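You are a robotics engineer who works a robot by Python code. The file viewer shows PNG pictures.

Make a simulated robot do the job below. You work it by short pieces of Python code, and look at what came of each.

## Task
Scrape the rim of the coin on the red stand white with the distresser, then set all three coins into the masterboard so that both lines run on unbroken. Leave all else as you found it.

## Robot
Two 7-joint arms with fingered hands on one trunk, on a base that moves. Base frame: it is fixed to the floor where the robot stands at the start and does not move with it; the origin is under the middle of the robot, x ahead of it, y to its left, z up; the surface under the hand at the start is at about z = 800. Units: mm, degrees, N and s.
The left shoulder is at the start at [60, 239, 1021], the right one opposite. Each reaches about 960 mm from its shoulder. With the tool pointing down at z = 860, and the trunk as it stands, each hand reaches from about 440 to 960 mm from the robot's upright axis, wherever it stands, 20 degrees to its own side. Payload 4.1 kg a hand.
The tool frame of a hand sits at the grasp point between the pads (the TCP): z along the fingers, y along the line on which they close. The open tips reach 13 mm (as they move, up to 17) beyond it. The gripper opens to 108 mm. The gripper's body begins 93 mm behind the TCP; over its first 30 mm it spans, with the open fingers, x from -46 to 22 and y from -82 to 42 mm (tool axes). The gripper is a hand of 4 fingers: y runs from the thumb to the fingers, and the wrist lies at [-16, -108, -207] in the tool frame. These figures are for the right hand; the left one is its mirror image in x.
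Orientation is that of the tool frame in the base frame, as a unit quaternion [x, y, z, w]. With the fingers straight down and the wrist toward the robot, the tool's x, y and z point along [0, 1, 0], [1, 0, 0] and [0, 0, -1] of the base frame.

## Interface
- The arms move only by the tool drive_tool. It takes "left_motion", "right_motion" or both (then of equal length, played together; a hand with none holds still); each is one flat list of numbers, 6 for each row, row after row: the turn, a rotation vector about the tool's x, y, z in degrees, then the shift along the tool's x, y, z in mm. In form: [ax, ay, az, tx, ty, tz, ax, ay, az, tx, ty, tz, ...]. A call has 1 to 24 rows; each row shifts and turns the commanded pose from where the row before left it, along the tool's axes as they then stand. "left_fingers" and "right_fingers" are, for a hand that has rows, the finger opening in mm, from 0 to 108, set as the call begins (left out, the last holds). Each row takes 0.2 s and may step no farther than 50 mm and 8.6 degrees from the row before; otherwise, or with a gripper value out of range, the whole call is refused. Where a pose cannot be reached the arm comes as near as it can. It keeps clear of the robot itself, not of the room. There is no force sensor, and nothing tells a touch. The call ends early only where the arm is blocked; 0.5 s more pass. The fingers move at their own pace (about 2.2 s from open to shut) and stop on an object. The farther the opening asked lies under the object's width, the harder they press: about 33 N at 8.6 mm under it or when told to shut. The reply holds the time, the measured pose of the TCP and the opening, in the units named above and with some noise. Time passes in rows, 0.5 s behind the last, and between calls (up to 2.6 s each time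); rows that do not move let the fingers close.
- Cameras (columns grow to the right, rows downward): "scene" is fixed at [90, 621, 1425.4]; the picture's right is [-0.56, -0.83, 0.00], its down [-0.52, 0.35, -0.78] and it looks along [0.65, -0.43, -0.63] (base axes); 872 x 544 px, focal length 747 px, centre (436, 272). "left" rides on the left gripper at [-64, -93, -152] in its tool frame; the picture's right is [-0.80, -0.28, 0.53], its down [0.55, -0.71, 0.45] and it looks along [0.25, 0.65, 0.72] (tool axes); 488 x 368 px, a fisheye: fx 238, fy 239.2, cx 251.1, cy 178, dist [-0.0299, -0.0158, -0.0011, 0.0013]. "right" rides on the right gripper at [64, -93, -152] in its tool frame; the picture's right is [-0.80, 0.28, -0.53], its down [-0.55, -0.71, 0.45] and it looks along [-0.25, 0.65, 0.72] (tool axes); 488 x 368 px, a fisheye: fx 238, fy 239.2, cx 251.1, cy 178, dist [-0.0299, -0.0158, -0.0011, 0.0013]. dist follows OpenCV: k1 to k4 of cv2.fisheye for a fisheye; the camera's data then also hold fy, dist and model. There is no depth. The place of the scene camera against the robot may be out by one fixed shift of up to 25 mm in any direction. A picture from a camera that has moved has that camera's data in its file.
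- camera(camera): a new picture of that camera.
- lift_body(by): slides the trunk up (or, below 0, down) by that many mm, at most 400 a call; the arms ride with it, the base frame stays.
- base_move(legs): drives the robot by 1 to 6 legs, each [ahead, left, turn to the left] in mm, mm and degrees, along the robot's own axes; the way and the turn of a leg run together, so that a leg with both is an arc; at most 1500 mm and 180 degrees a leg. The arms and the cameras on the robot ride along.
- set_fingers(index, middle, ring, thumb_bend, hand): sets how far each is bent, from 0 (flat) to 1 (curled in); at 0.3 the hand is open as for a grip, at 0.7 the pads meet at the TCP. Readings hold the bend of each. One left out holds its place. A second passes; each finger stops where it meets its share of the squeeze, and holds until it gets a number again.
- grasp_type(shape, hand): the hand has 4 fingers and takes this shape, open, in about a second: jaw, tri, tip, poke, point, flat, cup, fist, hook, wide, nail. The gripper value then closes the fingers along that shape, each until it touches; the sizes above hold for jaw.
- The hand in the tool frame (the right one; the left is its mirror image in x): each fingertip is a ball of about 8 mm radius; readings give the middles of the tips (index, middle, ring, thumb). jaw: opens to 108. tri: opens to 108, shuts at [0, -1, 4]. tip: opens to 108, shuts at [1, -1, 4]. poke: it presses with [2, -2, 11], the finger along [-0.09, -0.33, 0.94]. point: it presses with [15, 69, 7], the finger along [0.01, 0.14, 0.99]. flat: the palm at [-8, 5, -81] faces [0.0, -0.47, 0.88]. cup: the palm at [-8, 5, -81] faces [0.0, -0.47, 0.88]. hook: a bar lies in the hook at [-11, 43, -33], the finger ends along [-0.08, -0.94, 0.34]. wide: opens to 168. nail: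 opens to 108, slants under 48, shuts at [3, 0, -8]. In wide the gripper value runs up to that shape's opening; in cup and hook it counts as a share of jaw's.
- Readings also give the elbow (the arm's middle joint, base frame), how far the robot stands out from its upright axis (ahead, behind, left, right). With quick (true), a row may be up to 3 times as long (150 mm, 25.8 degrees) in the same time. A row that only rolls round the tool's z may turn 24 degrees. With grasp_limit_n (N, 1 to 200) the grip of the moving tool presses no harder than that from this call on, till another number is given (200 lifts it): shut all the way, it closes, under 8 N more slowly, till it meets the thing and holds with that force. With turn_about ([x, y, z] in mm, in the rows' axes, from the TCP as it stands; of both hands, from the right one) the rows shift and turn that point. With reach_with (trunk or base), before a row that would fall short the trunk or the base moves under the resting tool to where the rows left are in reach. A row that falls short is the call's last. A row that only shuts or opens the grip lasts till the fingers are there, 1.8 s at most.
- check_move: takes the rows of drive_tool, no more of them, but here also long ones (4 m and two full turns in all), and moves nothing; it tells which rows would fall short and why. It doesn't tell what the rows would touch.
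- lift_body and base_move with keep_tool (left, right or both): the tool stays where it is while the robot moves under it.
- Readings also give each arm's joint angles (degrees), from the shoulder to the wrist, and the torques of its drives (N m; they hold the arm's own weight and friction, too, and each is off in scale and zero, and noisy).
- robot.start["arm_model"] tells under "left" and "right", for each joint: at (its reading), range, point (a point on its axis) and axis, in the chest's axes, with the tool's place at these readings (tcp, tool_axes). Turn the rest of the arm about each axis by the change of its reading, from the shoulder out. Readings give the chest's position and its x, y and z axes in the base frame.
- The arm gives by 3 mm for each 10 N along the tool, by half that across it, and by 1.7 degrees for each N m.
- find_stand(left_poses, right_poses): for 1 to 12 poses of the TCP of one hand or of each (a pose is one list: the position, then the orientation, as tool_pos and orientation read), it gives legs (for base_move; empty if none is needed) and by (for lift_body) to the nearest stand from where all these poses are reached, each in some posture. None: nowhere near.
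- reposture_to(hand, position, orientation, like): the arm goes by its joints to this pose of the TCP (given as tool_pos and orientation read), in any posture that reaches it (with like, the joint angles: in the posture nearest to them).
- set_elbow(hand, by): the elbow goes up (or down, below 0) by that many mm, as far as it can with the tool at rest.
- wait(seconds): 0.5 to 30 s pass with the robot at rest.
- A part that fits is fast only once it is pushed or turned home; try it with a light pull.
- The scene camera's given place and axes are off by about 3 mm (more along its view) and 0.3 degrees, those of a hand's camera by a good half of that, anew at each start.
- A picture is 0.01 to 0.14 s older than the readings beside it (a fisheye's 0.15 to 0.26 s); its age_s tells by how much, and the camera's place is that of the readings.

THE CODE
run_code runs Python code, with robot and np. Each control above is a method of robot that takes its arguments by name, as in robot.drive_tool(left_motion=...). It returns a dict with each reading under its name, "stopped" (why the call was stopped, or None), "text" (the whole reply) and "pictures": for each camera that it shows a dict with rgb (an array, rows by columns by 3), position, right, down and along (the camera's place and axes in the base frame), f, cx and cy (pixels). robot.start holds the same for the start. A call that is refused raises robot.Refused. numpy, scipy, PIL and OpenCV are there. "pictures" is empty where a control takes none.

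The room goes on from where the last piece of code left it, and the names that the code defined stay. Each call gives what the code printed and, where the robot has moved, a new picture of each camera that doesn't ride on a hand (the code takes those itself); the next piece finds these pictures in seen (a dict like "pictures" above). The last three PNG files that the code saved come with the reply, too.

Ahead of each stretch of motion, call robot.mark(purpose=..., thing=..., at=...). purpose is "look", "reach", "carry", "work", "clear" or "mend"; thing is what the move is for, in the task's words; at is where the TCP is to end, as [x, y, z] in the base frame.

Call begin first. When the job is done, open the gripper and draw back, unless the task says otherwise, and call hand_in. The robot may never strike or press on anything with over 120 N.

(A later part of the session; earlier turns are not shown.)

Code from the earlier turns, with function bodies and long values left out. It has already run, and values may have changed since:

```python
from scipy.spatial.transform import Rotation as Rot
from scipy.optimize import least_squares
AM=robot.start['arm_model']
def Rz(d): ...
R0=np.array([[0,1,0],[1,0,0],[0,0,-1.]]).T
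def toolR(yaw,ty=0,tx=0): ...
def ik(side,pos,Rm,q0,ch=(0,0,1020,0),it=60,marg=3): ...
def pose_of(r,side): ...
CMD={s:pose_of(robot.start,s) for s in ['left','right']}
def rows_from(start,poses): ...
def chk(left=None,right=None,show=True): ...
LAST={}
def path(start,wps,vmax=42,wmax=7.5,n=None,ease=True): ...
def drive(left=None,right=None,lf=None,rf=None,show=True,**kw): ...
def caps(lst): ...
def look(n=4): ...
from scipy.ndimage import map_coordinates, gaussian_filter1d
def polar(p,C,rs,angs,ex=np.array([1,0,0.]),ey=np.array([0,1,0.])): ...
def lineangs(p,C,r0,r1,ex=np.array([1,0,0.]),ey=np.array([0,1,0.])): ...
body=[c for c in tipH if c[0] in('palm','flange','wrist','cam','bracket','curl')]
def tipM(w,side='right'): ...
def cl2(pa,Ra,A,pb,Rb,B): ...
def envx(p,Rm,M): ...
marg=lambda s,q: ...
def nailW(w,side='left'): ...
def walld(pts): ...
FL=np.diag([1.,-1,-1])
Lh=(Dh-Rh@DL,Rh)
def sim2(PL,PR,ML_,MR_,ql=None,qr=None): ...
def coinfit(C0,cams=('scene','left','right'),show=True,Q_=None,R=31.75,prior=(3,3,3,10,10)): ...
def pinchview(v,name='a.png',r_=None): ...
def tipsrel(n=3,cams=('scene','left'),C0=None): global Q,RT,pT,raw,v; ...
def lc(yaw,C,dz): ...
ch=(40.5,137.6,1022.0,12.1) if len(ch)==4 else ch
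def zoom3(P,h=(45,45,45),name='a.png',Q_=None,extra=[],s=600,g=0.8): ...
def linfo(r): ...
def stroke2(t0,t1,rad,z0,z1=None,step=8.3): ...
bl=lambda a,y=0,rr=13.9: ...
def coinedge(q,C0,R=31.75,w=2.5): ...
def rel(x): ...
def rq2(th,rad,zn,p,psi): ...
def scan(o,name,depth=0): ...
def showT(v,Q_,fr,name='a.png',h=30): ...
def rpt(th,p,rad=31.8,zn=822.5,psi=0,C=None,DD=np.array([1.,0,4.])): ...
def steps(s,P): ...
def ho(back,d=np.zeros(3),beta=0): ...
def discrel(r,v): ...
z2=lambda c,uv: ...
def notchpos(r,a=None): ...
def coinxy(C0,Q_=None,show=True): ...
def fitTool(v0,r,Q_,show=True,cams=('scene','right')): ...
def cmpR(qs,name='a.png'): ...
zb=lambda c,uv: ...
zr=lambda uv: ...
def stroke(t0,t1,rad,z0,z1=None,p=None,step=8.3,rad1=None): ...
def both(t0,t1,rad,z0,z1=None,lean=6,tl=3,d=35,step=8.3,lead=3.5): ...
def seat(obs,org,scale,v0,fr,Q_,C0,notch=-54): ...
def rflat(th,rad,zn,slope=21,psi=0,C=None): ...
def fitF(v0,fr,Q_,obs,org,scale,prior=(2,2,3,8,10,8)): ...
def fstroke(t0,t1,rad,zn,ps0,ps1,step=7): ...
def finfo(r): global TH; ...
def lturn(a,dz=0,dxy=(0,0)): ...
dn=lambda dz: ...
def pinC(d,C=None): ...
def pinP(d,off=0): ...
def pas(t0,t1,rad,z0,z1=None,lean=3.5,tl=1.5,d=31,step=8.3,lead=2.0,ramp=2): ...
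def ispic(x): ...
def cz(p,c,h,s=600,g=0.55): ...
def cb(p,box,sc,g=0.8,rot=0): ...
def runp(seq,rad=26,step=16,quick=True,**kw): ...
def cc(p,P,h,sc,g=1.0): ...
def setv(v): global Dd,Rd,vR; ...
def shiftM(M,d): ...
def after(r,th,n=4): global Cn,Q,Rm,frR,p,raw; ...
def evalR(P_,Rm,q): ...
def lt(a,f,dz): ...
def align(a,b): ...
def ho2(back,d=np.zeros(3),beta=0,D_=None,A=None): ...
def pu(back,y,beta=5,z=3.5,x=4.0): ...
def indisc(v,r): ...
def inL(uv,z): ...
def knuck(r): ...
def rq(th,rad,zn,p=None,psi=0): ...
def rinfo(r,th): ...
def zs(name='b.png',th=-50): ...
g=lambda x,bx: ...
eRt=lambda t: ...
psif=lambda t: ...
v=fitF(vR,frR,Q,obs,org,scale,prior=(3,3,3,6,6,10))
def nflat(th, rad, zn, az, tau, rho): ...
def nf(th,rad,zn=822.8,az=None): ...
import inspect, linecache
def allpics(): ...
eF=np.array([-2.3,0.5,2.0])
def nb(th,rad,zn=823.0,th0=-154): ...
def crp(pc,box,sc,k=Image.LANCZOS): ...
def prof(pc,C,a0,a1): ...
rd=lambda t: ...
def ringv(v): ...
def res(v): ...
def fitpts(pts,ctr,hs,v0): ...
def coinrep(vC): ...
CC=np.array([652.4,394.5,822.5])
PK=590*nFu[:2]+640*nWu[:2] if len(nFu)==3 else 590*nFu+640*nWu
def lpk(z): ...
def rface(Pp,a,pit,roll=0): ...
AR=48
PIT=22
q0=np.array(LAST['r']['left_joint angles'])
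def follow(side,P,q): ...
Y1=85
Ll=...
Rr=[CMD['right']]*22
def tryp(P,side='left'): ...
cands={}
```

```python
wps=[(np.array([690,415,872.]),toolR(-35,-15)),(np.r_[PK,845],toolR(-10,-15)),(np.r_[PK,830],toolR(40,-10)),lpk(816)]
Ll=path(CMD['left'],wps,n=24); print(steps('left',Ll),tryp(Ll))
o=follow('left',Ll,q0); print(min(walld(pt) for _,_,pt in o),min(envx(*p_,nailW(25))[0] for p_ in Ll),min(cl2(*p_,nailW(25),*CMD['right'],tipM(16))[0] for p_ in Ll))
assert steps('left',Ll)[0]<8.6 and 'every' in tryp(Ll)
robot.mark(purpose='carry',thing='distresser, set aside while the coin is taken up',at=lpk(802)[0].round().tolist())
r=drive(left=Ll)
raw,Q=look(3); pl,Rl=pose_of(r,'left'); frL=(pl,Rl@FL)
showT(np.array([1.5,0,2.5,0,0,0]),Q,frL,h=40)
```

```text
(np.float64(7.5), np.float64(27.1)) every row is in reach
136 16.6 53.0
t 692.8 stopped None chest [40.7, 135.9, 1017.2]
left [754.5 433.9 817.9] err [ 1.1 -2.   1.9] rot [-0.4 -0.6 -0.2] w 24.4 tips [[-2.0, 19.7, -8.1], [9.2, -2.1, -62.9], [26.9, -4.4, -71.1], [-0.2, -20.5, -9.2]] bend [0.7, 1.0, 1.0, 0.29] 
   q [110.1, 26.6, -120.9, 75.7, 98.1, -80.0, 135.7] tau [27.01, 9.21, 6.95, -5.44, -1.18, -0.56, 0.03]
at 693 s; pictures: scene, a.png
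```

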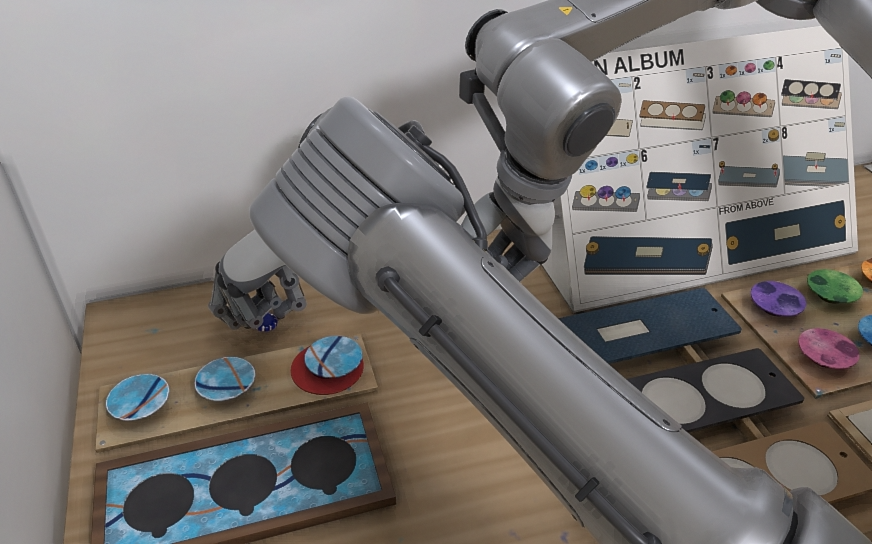

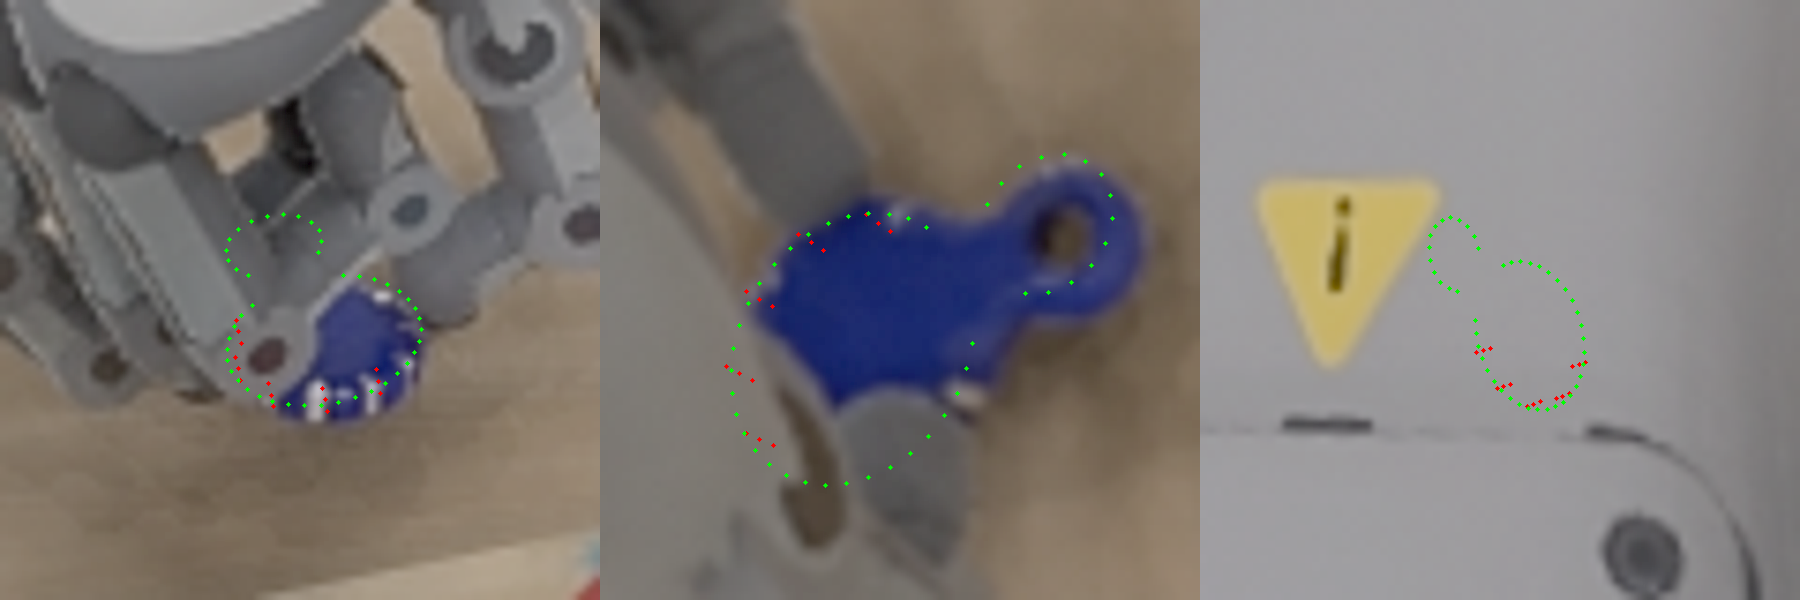

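```python
r=drive(left=[lpk(z) for z in (811,806,802.5,800.8)],show=False); print(r['left_tool_pos'],r['left_gripper_width'])
r=drive(left=[lpk(800.8)]*2,lf=44,show=False); print(r['left_tool_pos'],r['left_gripper_width'])
robot.mark(purpose='reach',thing='coin on the red stand',at=lc(-42,CC,0)[0].round().tolist())
r=drive(left=[lpk(z) for z in (806,818,834)],show=False)
raw,Q=look(4); zoom3(np.r_[PK,803],(40,45,45),g=0.7)
print(coinfit(np.r_[CC[:2],823.5],('scene',),prior=(3,3,0.01,0.01,0.01)), lineangs(Q['scene'],np.r_[CC[:2],823.5],27,30))
```

```text
[754.7, 433.6, 805.2] 24.7
[754.3, 434.3, 801.8] 43.4
coin top centre [652.4 394.8 823.5] tilt [-0. -0.] n [112] med 0.28
[652.4 394.8 823.5  -0.   -0. ] {'navy': [-39.7, 121.3], 'orange': [33.3, 147.8]}
at 696 s; pictures: scene, a.png
```

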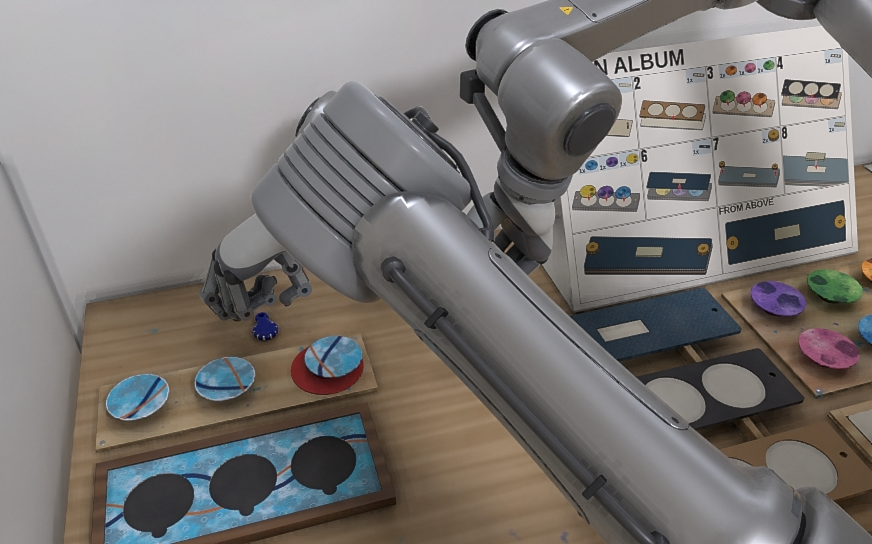

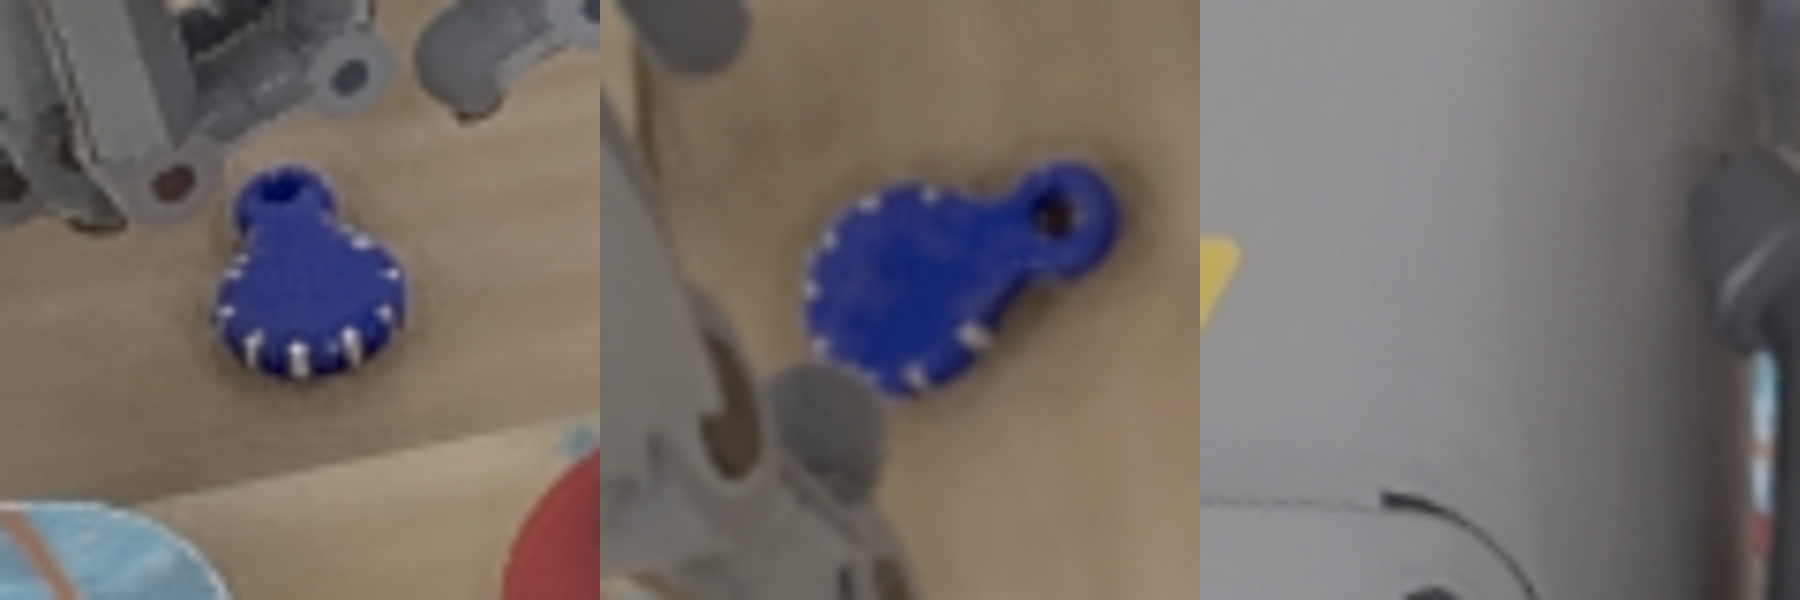

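```python
CC=np.array([652.4,394.7,822.5]); YW=-42; Cg=CC+[0,1.8,0]
wps=[(np.r_[PK,852],toolR(40,-10)),(np.r_[PK+[-5,-2],864],toolR(-10,-15)),(np.array([700,412,870.]),toolR(-36,-10)),lc(YW,Cg,38)]
Ll=path(CMD['left'],wps,n=21); print(steps('left',Ll),tryp(Ll))
print(min(envx(*p_,tipM(76,'left'))[0] for p_ in Ll),min(cl2(*p_,tipM(76,'left'),*CMD['right'],tipM(16))[0] for p_ in Ll))
assert steps('left',Ll)[0]<8.6 and 'every' in tryp(Ll)
r=drive(left=Ll,lf=76,show=False)
r=robot.grasp_type(shape='tip',hand='left'); LAST['r']=r
r=drive(left=[lc(YW,Cg,dz) for dz in (34,29,22,15,9,4,1,-0.8)],lf=75,grasp_limit_n=4)
tipsrel(3,('scene','left')); pinchview(v)
```

```text
(np.float64(7.0), np.float64(25.1)) every row is in reach
22.0 60.7
t 704.5 stopped None chest [41.5, 137.2, 1018.2]
left [651.  393.7 825.9] err [-0.2 -0.7  0.6] rot [-0.1 -0.1 -0.2] w 76.1 tips [[-0.2, 45.2, 3.6], [8.4, -4.0, -51.1], [26.8, -7.5, -59.9], [4.9, -44.6, 2.2]] bend [0.42, 0.93, 0.95, 0.41] 
   q [102.6, 62.1, -108.8, 113.0, 87.8, -24.5, 20.3] tau [23.62, 4.72, 11.79, -2.49, -0.81, 0.61, 0.2]
coin top centre [653.5 394.3 822.1] tilt [-0.9 -1.2] n [34, 70] med 0.19
coin in left frame [1.6 1.  5.1] TCP cam [651.6 393.9 826.1] read [651.  393.7 825.9]
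index above mid-plane: cam 1.3 read 1.2 radial 44.2
thumb above mid-plane: cam 3.0 read 2.7 radial 45.8
at 705 s; pictures: scene, a.png
```

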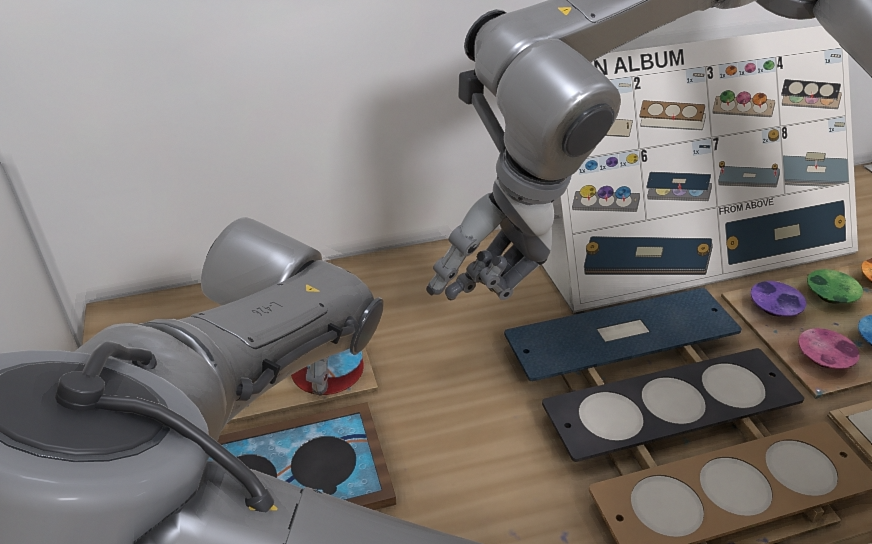

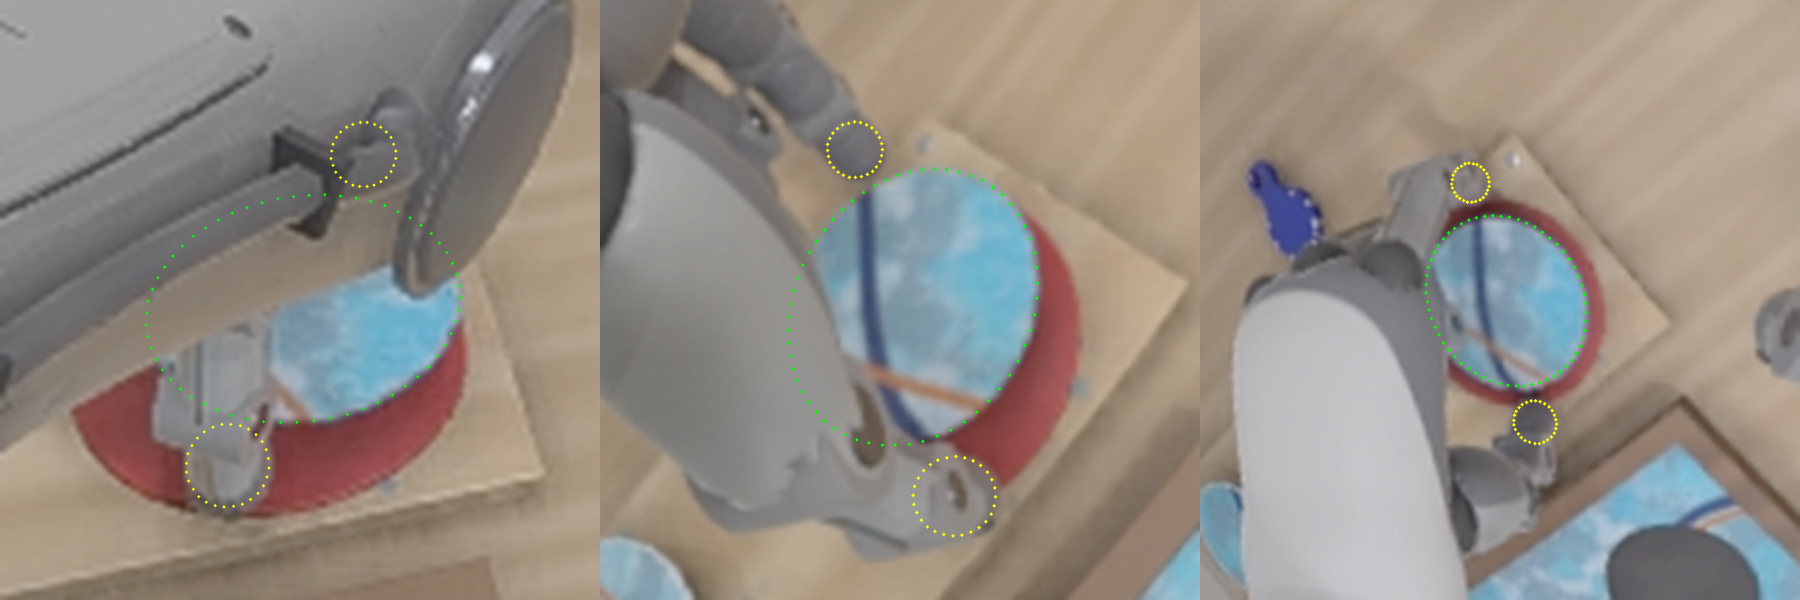

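```python
r=drive(left=[CMD['left']]*6,lf=55,grasp_limit_n=4)
tipsrel(2,('left','right'),C0=CC+[0,0,1])
cL=np.array([1.3,-0.8,3.8]); pL,RL=CMD['left']; Cc0=pL+RL@cL
CH=np.array([655,402,866.]); RH=toolR(YW,-PIT,-1.3); LH2=(CH-RH@cL,RH)
Ll=[(pL+[0,0,2],RL),(pL+[0,0,6],RL)]+path((pL+[0,0,6],RL),[(pL+[1,3,24],toolR(YW,-6,-1.3)),LH2],n=6)
def triM(w,side='right'):
    h=w/2+7; s=(h-10.5)/(39-10.5); I=lambda a,b:tuple(np.array(a,float)+(np.array(b,float)-np.array(a))*s)
    H=[b for b in body if not (b[0]=='curl' and b[1][0]==-10)]
    for x in (9,-10):
        i0,i1,i2=I((x,10.5,4),(x,39,4)),I((x,22,-12),(x,48,-14)),I((x,36,-38),(x,50,-40))
        H+=[('index',i0,i1,7.5,9),('index',i1,i2,9,10),('index',i2,(x,30,-82),10,11)]
    t0,t1,t2=I((1,-10.5,3),(-3,-39,3)),I((0,-27,-13),(-4,-50,-18)),I((-3,-38,-48),(-5,-50,-50))
    H+=[('thumb',t0,t1,8,11),('thumb',t1,t2,11,13),('thumb',t2,(0,-28,-100),15,21)]
    n,S=caps(H)
    if side=='left': S=S*[-1,1,1,1]
    return n,S
zF=rface(CH,AR,PIT)[1][:,2]
def rin(b,d=np.zeros(3)): P_,Rm=rface(CH-b*zF+d,AR,PIT); return P_-eF,Rm
for b in (70,45,25,6): print(b,cl2(*LH2,tipM(62,'left'),*rin(b),triM(24)),envx(*rin(b),triM(24)))
Rr=path(CMD['right'],[rin(70)],n=8); print(steps('left',Ll),steps('right',Rr)); _=sim2(Ll[1::2],Rr[1::2],tipM(62,'left'),triM(108)); _=chk(left=Ll,right=Rr)
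```

```text
t 706.8 stopped None chest [41.5, 137.2, 1018.2]
left [651.  393.6 826. ] err [-0.2 -0.8  0.7] rot [-0.1 -0.1 -0.2] w 63.4 tips [[-0.3, 38.2, 4.0], [8.7, -3.0, -59.9], [26.5, -5.7, -67.7], [4.6, -38.1, 2.6]] bend [0.47, 0.98, 1.0, 0.44] 
   q [102.6, 62.1, -108.8, 113.0, 87.8, -24.5, 20.3] tau [22.62, 5.05, 11.33, -2.74, -0.72, 0.57, 0.11]
coin top centre [653.  394.1 823.6] tilt [ 0.4 -1. ] n [64, 81] med 0.2
coin in left frame [1.6 0.5 3.6] TCP cam [651.6 393.3 826.1] read [651.  393.6 826. ]
index above mid-plane: cam 0.2 read 0.1 radial 37.8
thumb above mid-plane: cam 0.4 read 0.2 radial 38.7
70 (np.float64(59.8), 'index', 'index') (np.float64(50.7), 'coinR', 'index')
45 (np.float64(39.1), 'index', 'index') (np.float64(32.5), 'coinR', 'index')
25 (np.float64(22.4), 'curl', 'thumb') (np.float64(20.5), 'coinR', 'index')
6 (np.float64(8.3), 'curl', 'thumb') (np.float64(11.3), 'coinR', 'index')
(np.float64(5.2), np.float64(11.4)) (np.float64(7.4), np.float64(12.0))
0 e 0 0 m 32 44 hh 54.9 palm thumb env -0.3 coinR 36.6 album card 192 tab 221 wall 148 arms 274
1 e 0 0 m 36 44 hh 47.2 thumb thumb env 14.7 coinR 28.6 album card 181 tab 236 wall 147 arms 283
2 e 0 0 m 36 44 hh 51.9 palm thumb env 31.4 coinR 32.4 album card 175 tab 243 wall 140 arms 312
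3 e 0 0 m 30 44 hh 52.7 palm thumb env 34.8 coinR 24.5 table card 173 tab 239 wall 138 arms 326
every row is in reach
left fingertips at the last pose, as now bent (base frame): [[684.0, 374.0, 867.0], [674.0, 427.0, 923.0], [684.0, 444.0, 923.0], [630.0, 428.0, 865.0]]
right fingertips at the last pose, as now bent (base frame): [[609.0, 349.0, 876.0], [573.0, 322.0, 914.0], [554.0, 329.0, 920.0], [616.0, 357.0, 905.0]]
at 707 s; pictures: scene
```

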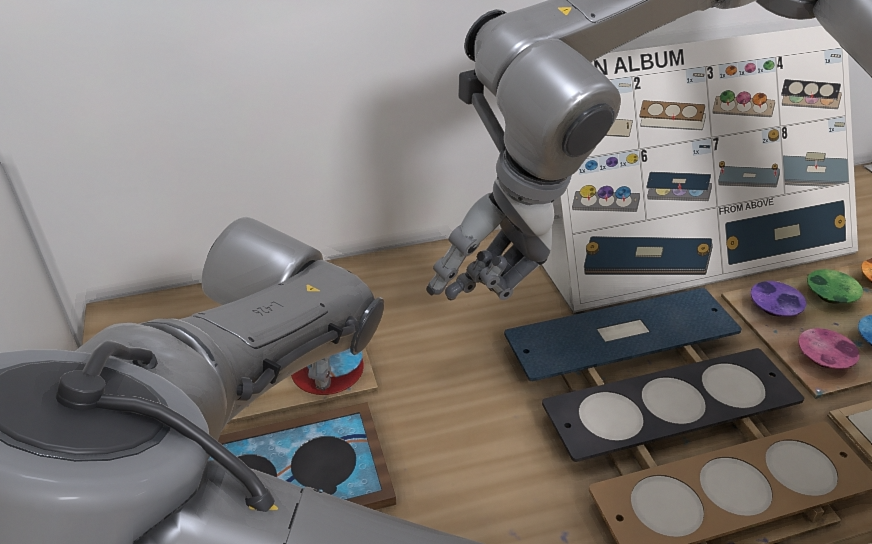

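```python
robot.mark(purpose='carry',thing='coin on the red stand, to the right hand',at=LH2[0].round().tolist())
r=robot.grasp_type(shape='tri',hand='right'); LAST['r']=r; print(r['left_gripper_width'])
r=drive(Ll+[LH2]*3,Rr+[rin(62),rin(54),rin(48)],rf=26)
raw,Q=look(4)
pl,Rl=pose_of(r,'left'); pR,Rr_=pose_of(r,'right'); Cw=pl+Rl@cL
def coinfit2(Cw,n0,cams=('scene','left','right'),prior=(3,3,3,6,6)):
    # coin top-face centre and normal, near Cw (mid-plane) and n0
    ax=np.cross([0,0,1.],n0); s_=np.linalg.norm(ax); rv=np.degrees(np.arctan2(s_,n0[2]))*ax/max(s_,1e-9)
    v=np.r_[Cw+n0,rv[:2]]; v0=v.copy(); R=31.75
    basis=lambda v:Rot.from_rotvec(np.radians([v[3],v[4],0])).as_matrix()
    for it,w in enumerate((4.0,2.5,1.5)):
        B=basis(v); obs=[]
        for c in cams:
            angs=np.arange(0,360,3.); rs=np.arange(R-w,R+w,0.1); im=polar(Q[c],v[:3],rs,angs,B[:,0],B[:,1])
            g=-gaussian_filter1d(im[...,2]-im[...,0],3,axis=1,order=1,mode='nearest'); k=g.argmax(1); st=g.max(1)
            ins=polar(Q[c],v[:3],np.array([R-w-0.5]),angs,B[:,0],B[:,1])[:,0]; out=polar(Q[c],v[:3],np.array([R+w+0.5]),angs,B[:,0],B[:,1])[:,0]
            ok=(k>1)&(k<len(rs)-2)&(st>0.5)&(ins[:,2]-ins[:,0]>12)&(out[:,0]-out[:,2]>10)
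            X=v[:3]+rs[k][:,None]*(np.cos(np.radians(angs))[:,None]*B[:,0]+np.sin(np.radians(angs))[:,None]*B[:,1])
            if ok.sum(): obs.append((Q[c]['position'],(X[ok]-Q[c]['position'])))
        def res(v):
            n=basis(v)[:,2]; o=[]
            for P_,d in obs:
                t=((v[:3]-P_)@n)/(d@n); o.append(np.linalg.norm(P_+t[:,None]*d-v[:3],axis=1)-R)
            return np.r_[np.concatenate(o)/0.3,(v-v0)/np.array(prior)]
        s=least_squares(res,v,loss='cauchy',f_scale=1.0); v=s.x
    n=basis(v)[:,2]; print('coin',(v[:3]-n).round(1),'n',n.round(2),[len(d) for _,d in obs],np.median(np.abs(s.fun[:-5]*0.3)).round(2))
    return v[:3]-n,n,v
for cams in (('left',),('right',),('scene','left','right')):
    try:
        C_,n_,vC=coinfit2(Cw,-Rl[:,2],cams); print('  in left',((C_-pl)@Rl).round(1),(n_@Rl).round(2),' in right',((C_-pR)@Rr_).round(1),(n_@Rr_).round(2))
    except Exception as e: print(cams,e)
print('model in right',((Cw-pR)@Rr_).round(1))
zoom3(Cw,(60,80,80),extra=[(ringv(vC),(0,255,0))],g=0.7)
```

```text
62.9
t 710.7 stopped None chest [41.7, 137.6, 1018.5]
left [655.3 401.9 872.3] err [-0.4  0.2  2.3] rot [-0.4 -0.3 -0. ] w 62.9 tips [[-1.2, 37.2, 5.9], [8.7, -3.0, -59.9], [26.5, -5.7, -67.7], [4.6, -38.1, 2.6]] bend [0.47, 0.98, 1.0, 0.45] 
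   q [92.5, 61.9, -86.6, 94.0, 132.2, -46.0, -11.0] tau [24.38, 6.78, 12.58, -1.63, -0.23, 0.47, 0.06]
right [624.5 364.8 884.6] err [-0.3 -0.6  2. ] rot [-0.1 -0.2  0.4] w 26.9 tips [[9.7, 20.9, 4.1], [-9.1, 19.3, 4.5], [-26.3, -6.1, -60.1], [-0.5, -22.1, 2.2]] bend [0.6, 0.6, 0.95, 0.6] 
   q [106.1, 35.5, -91.9, 97.2, -97.0, 53.2, 53.8] tau [28.59, 5.76, 6.72, -1.89, 0.34, -0.49, -0.03]
coin [656.1 401.2 867.2] n [0.2 0.3 0.9] [58] 0.09
  in left [1.9 0.9 4.7] [ 0.  0. -1.]  in right [-0.6 -1.8 51.2] [-0. -1.  0.]
coin [656.  399.9 866.8] n [0.2 0.3 0.9] [26] 0.07
  in left [1.2 1.7 5.5] [-0.  0. -1.]  in right [ 0.2 -1.1 50.4] [ 0. -1. -0.]
coin [657.1 399.8 864.6] n [0.2 0.3 0.9] [56, 58, 29] 0.14
  in left [2.6 2.6 7.3] [-0.  0. -1.]  in right [ 1.2  0.7 51.8] [-0. -1. -0.]
model in right [-2.3 -2.7 50.6]
at 711 s; pictures: scene, a.png
```

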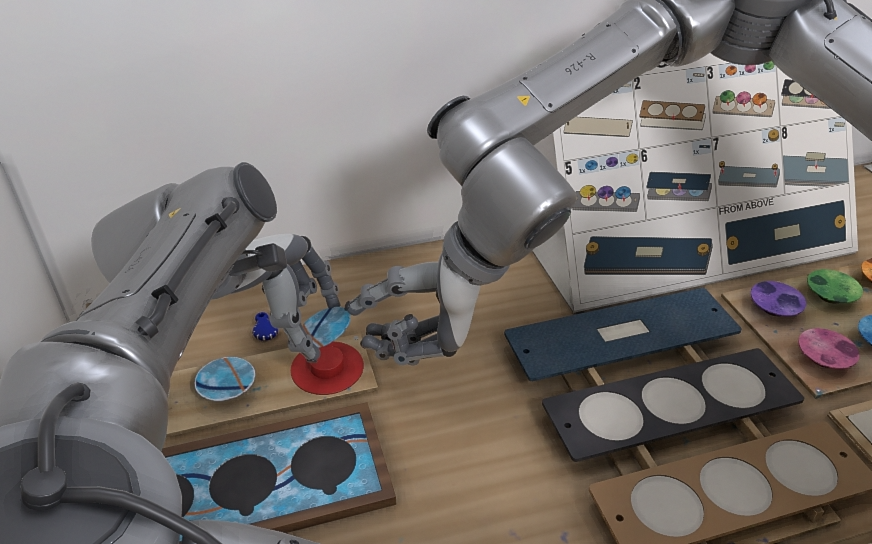

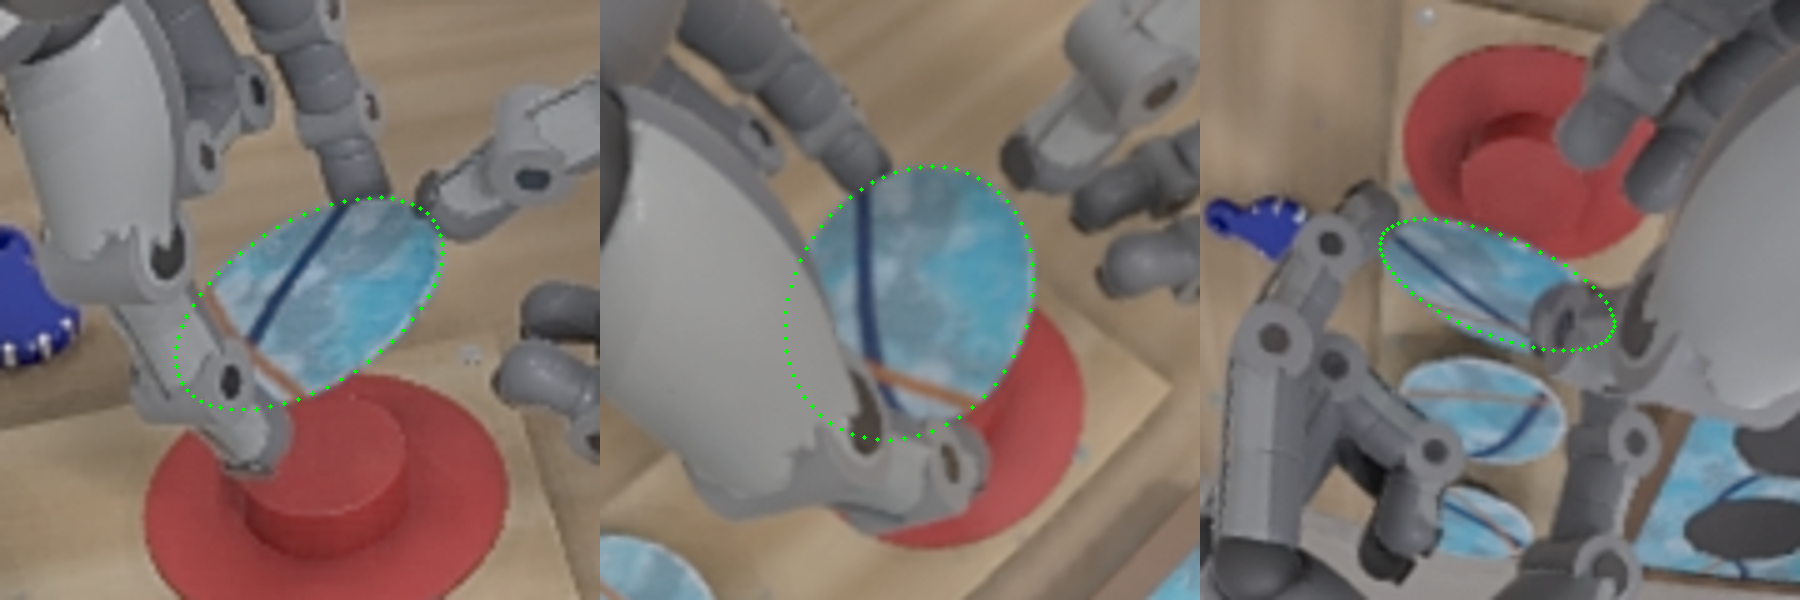

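```python
p0,R0_=CMD['right']
robot.mark(purpose='reach',thing='coin from the red stand, by its faces',at=(p0+R0_[:,2]*41).round().tolist())
r=drive(right=[(p0+R0_[:,2]*b,R0_) for b in (6,16,27,36,41)],rf=15,grasp_limit_n=5,show=False)
pl,Rl=pose_of(r,'left'); pR,Rr_=pose_of(r,'right'); print('model in right',((pl+Rl@cL-pR)@Rr_).round(1),r['right_fingertips'],r['left_gripper_width'])
r=drive(right=[CMD['right']]*3,rf=0,grasp_limit_n=5)
print(r['left_gripper_width'],r['left_fingertips'])
raw,Q=look(3); zoom3(Cw,(60,80,80),extra=[(ringv(vC),(0,255,0))],g=0.7)
```

```text
model in right [-0.6 -4.1  8.7] [[9.6, 14.6, 5.1], [-9.6, 15.3, 4.0], [-26.3, -6.1, -60.1], [0.4, -16.9, 3.2]] 62.9
t 713.5 stopped None chest [41.8, 137.7, 1018.5]
right [648.6 394.6 867.9] err [-1.6  1.   0.7] rot [ 0.  -0.2  0.6] w 0.0 tips [[9.4, 4.6, 4.9], [-9.1, 5.1, 4.1], [-27.2, -7.0, -66.5], [1.2, -9.7, 2.6]] bend [0.7, 0.71, 0.99, 0.69] 
   q [103.9, 31.0, -91.8, 88.8, -96.1, 52.3, 49.1] tau [30.0, 6.59, 6.71, -1.96, 0.47, -0.46, 0.0]
62.9 [[-1.1, 38.4, 5.3], [8.7, -3.0, -59.9], [26.5, -5.7, -67.7], [4.6, -38.1, 2.6]]
at 714 s; pictures: scene, a.png
```

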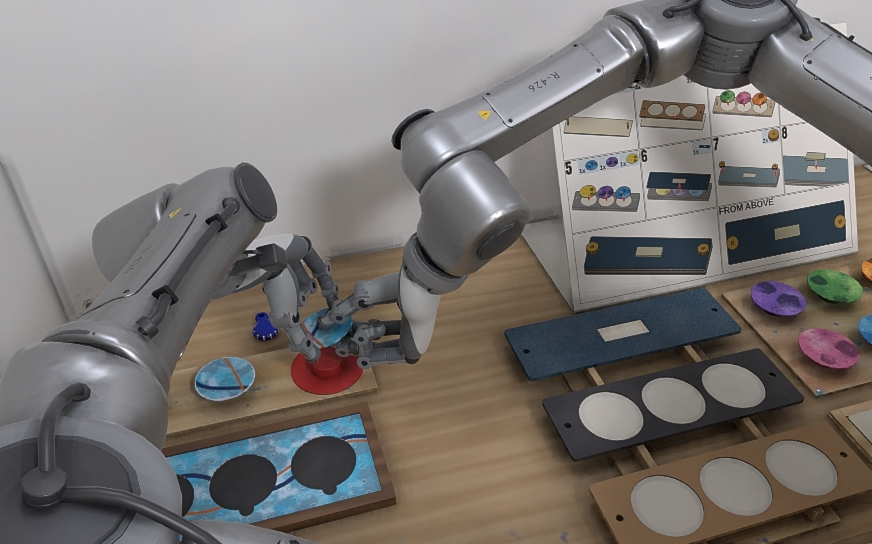

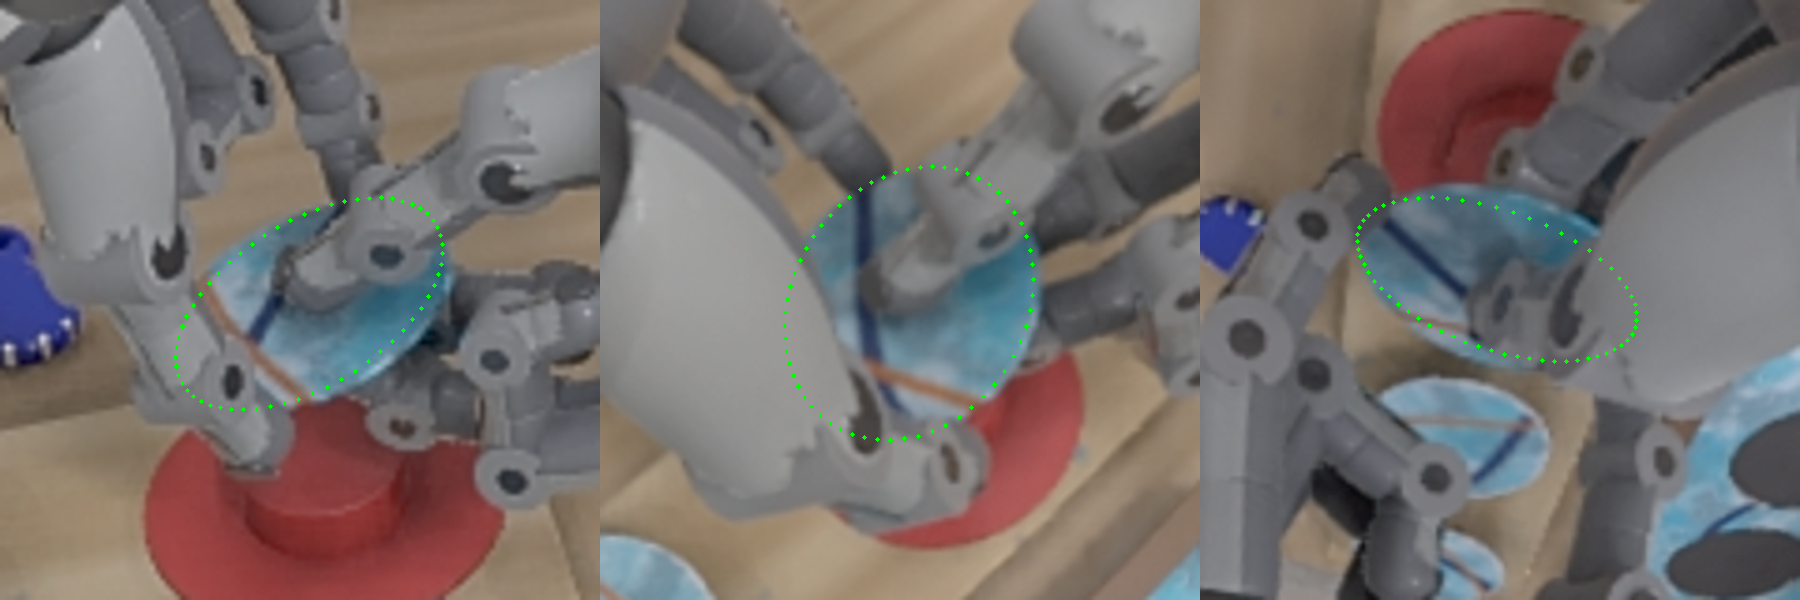

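```python
r=drive(right=[CMD['right']],rf=0,grasp_limit_n=12,show=False)
robot.mark(purpose='clear',thing='coin, now in the right hand',at=(CMD['left'][0]-CMD['left'][1][:,2]*20+CMD['left'][1][:,0]*40).round().tolist())
r=drive(left=[CMD['left']]*2,lf=82,show=False)
p0,R0_=CMD['left']
r=drive(left=[(p0-R0_[:,2]*a+R0_[:,0]*b,R0_) for a,b in ((4,3),(12,10),(20,22),(26,34),(28,40))],show=False)
r=drive(right=[CMD['right']]*2,rf=0,grasp_limit_n=22); 
raw,Q=look(6); pR,Rr_=pose_of(r,'right'); Cw=pR+Rr_@[0,-2.5,9.5]
for cams in (('left',),('right',),('scene',),('scene','left','right')):
    try:
        C_,n_,vC=coinfit2(Cw,Rr_@np.array([0,-0.99,-0.14]),cams,prior=(3,3,3,8,8)); print('  in right',((C_-pR)@Rr_).round(1),np.round(n_@Rr_*100))
    except Exception as e: print(cams,e)
zoom3(Cw,(60,80,80),extra=[(ringv(vC),(0,255,0))],g=0.7)
```

```text
t 718.3 stopped None chest [40.5, 137.5, 1015.6]
right [648.5 394.5 867.8] err [-1.7  0.9  0.6] rot [ 0.  -0.2  0.5] w 0.0 tips [[11.6, 2.9, 4.0], [-7.5, 5.8, 3.9], [-26.1, -5.1, -70.4], [1.2, -8.2, 3.3]] bend [0.71, 0.71, 1.0, 0.7] 
   q [104.0, 31.1, -91.7, 88.8, -96.0, 52.4, 49.0] tau [30.15, 5.44, 6.86, -1.83, 0.31, -0.52, -0.06]
coin [656.5 399.6 865.7] n [0.1 0.3 0.9] [87] 0.11
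  in right [ 2.6 -1.5  9.3] [-14. -99.  -8.]
coin [655.3 397.4 866.5] n [0.1 0.3 1. ] [48] 0.09
  in right [ 3.1 -1.2  6.7] [-11. -99. -11.]
coin [653.4 399.9 867.4] n [0.1 0.3 1. ] [65] 0.11
  in right [ 0.1 -2.3  6.9] [-13. -99. -11.]
coin [656.7 398.8 864.2] n [0.1 0.3 1. ] [63, 86, 45] 0.18
  in right [3.3 0.2 9.4] [-13. -98. -11.]
at 718 s; pictures: scene, a.png
```

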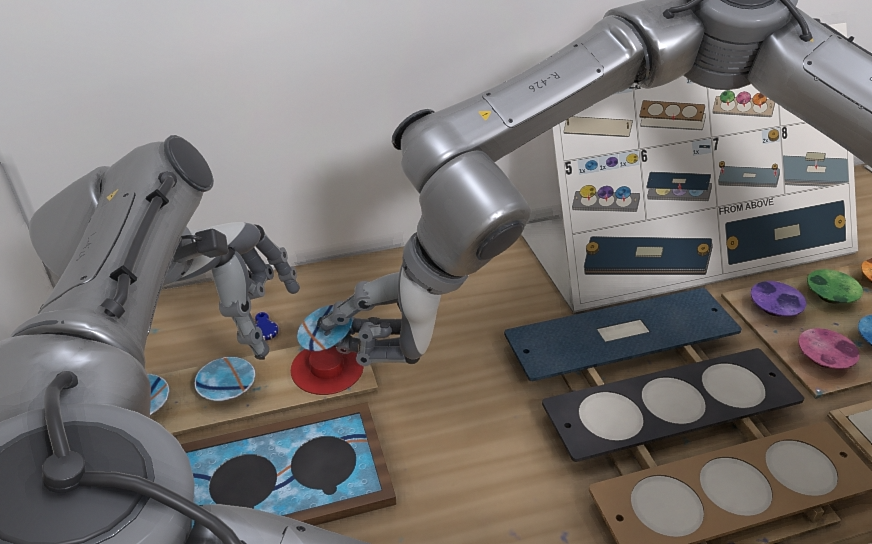

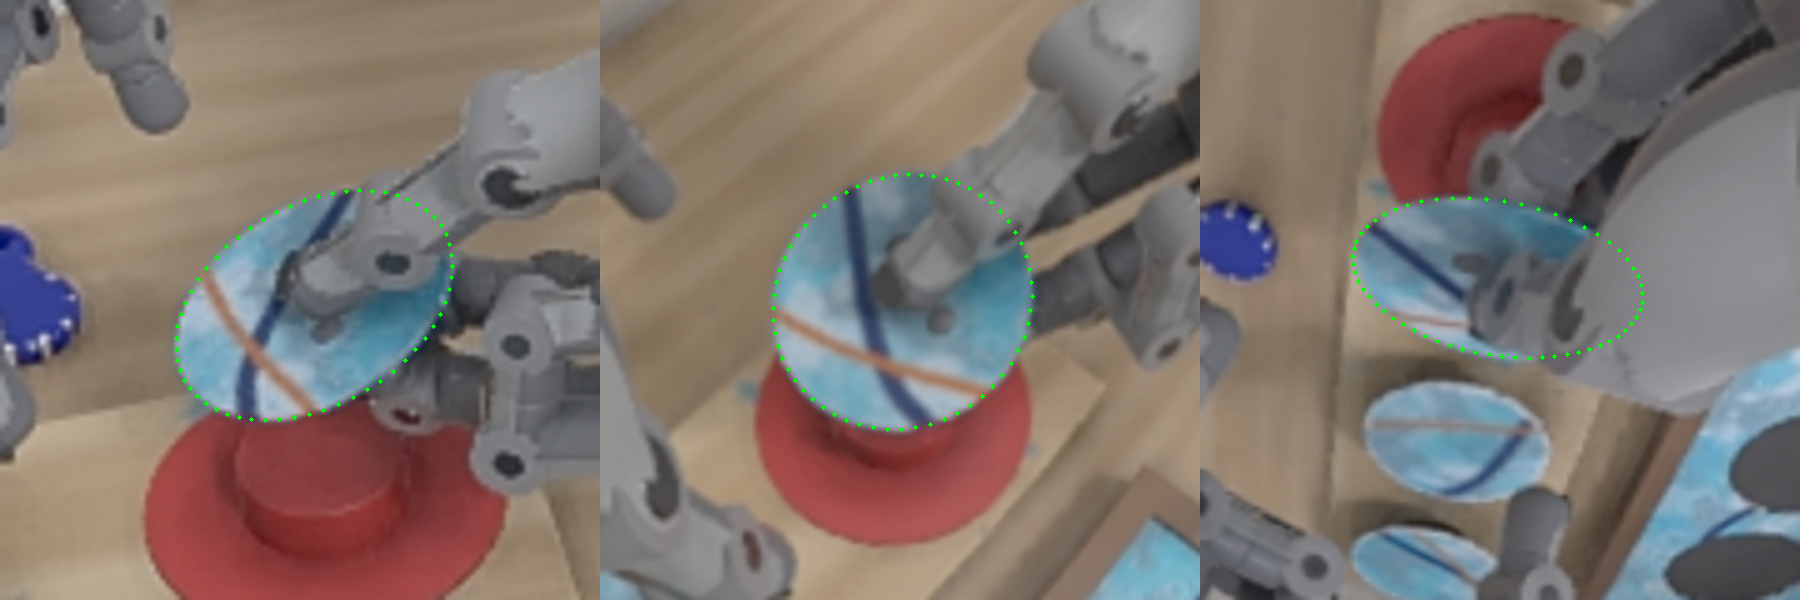

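```python
r=drive(right=[CMD['right']],rf=0,grasp_limit_n=11,show=False); print(r['right_fingertips'])
raw,Q=look(6)
zoom3(np.r_[PK,803],(34,34,34),g=0.7,name='b.png'); zoom3(Cw,(50,60,60),g=0.7)
```

```text
[[10.4, 4.3, 3.2], [-9.1, 4.8, 4.3], [-27.1, -3.6, -71.3], [1.2, -8.2, 3.3]]
at 719 s; pictures: scene, b.png, a.png
```

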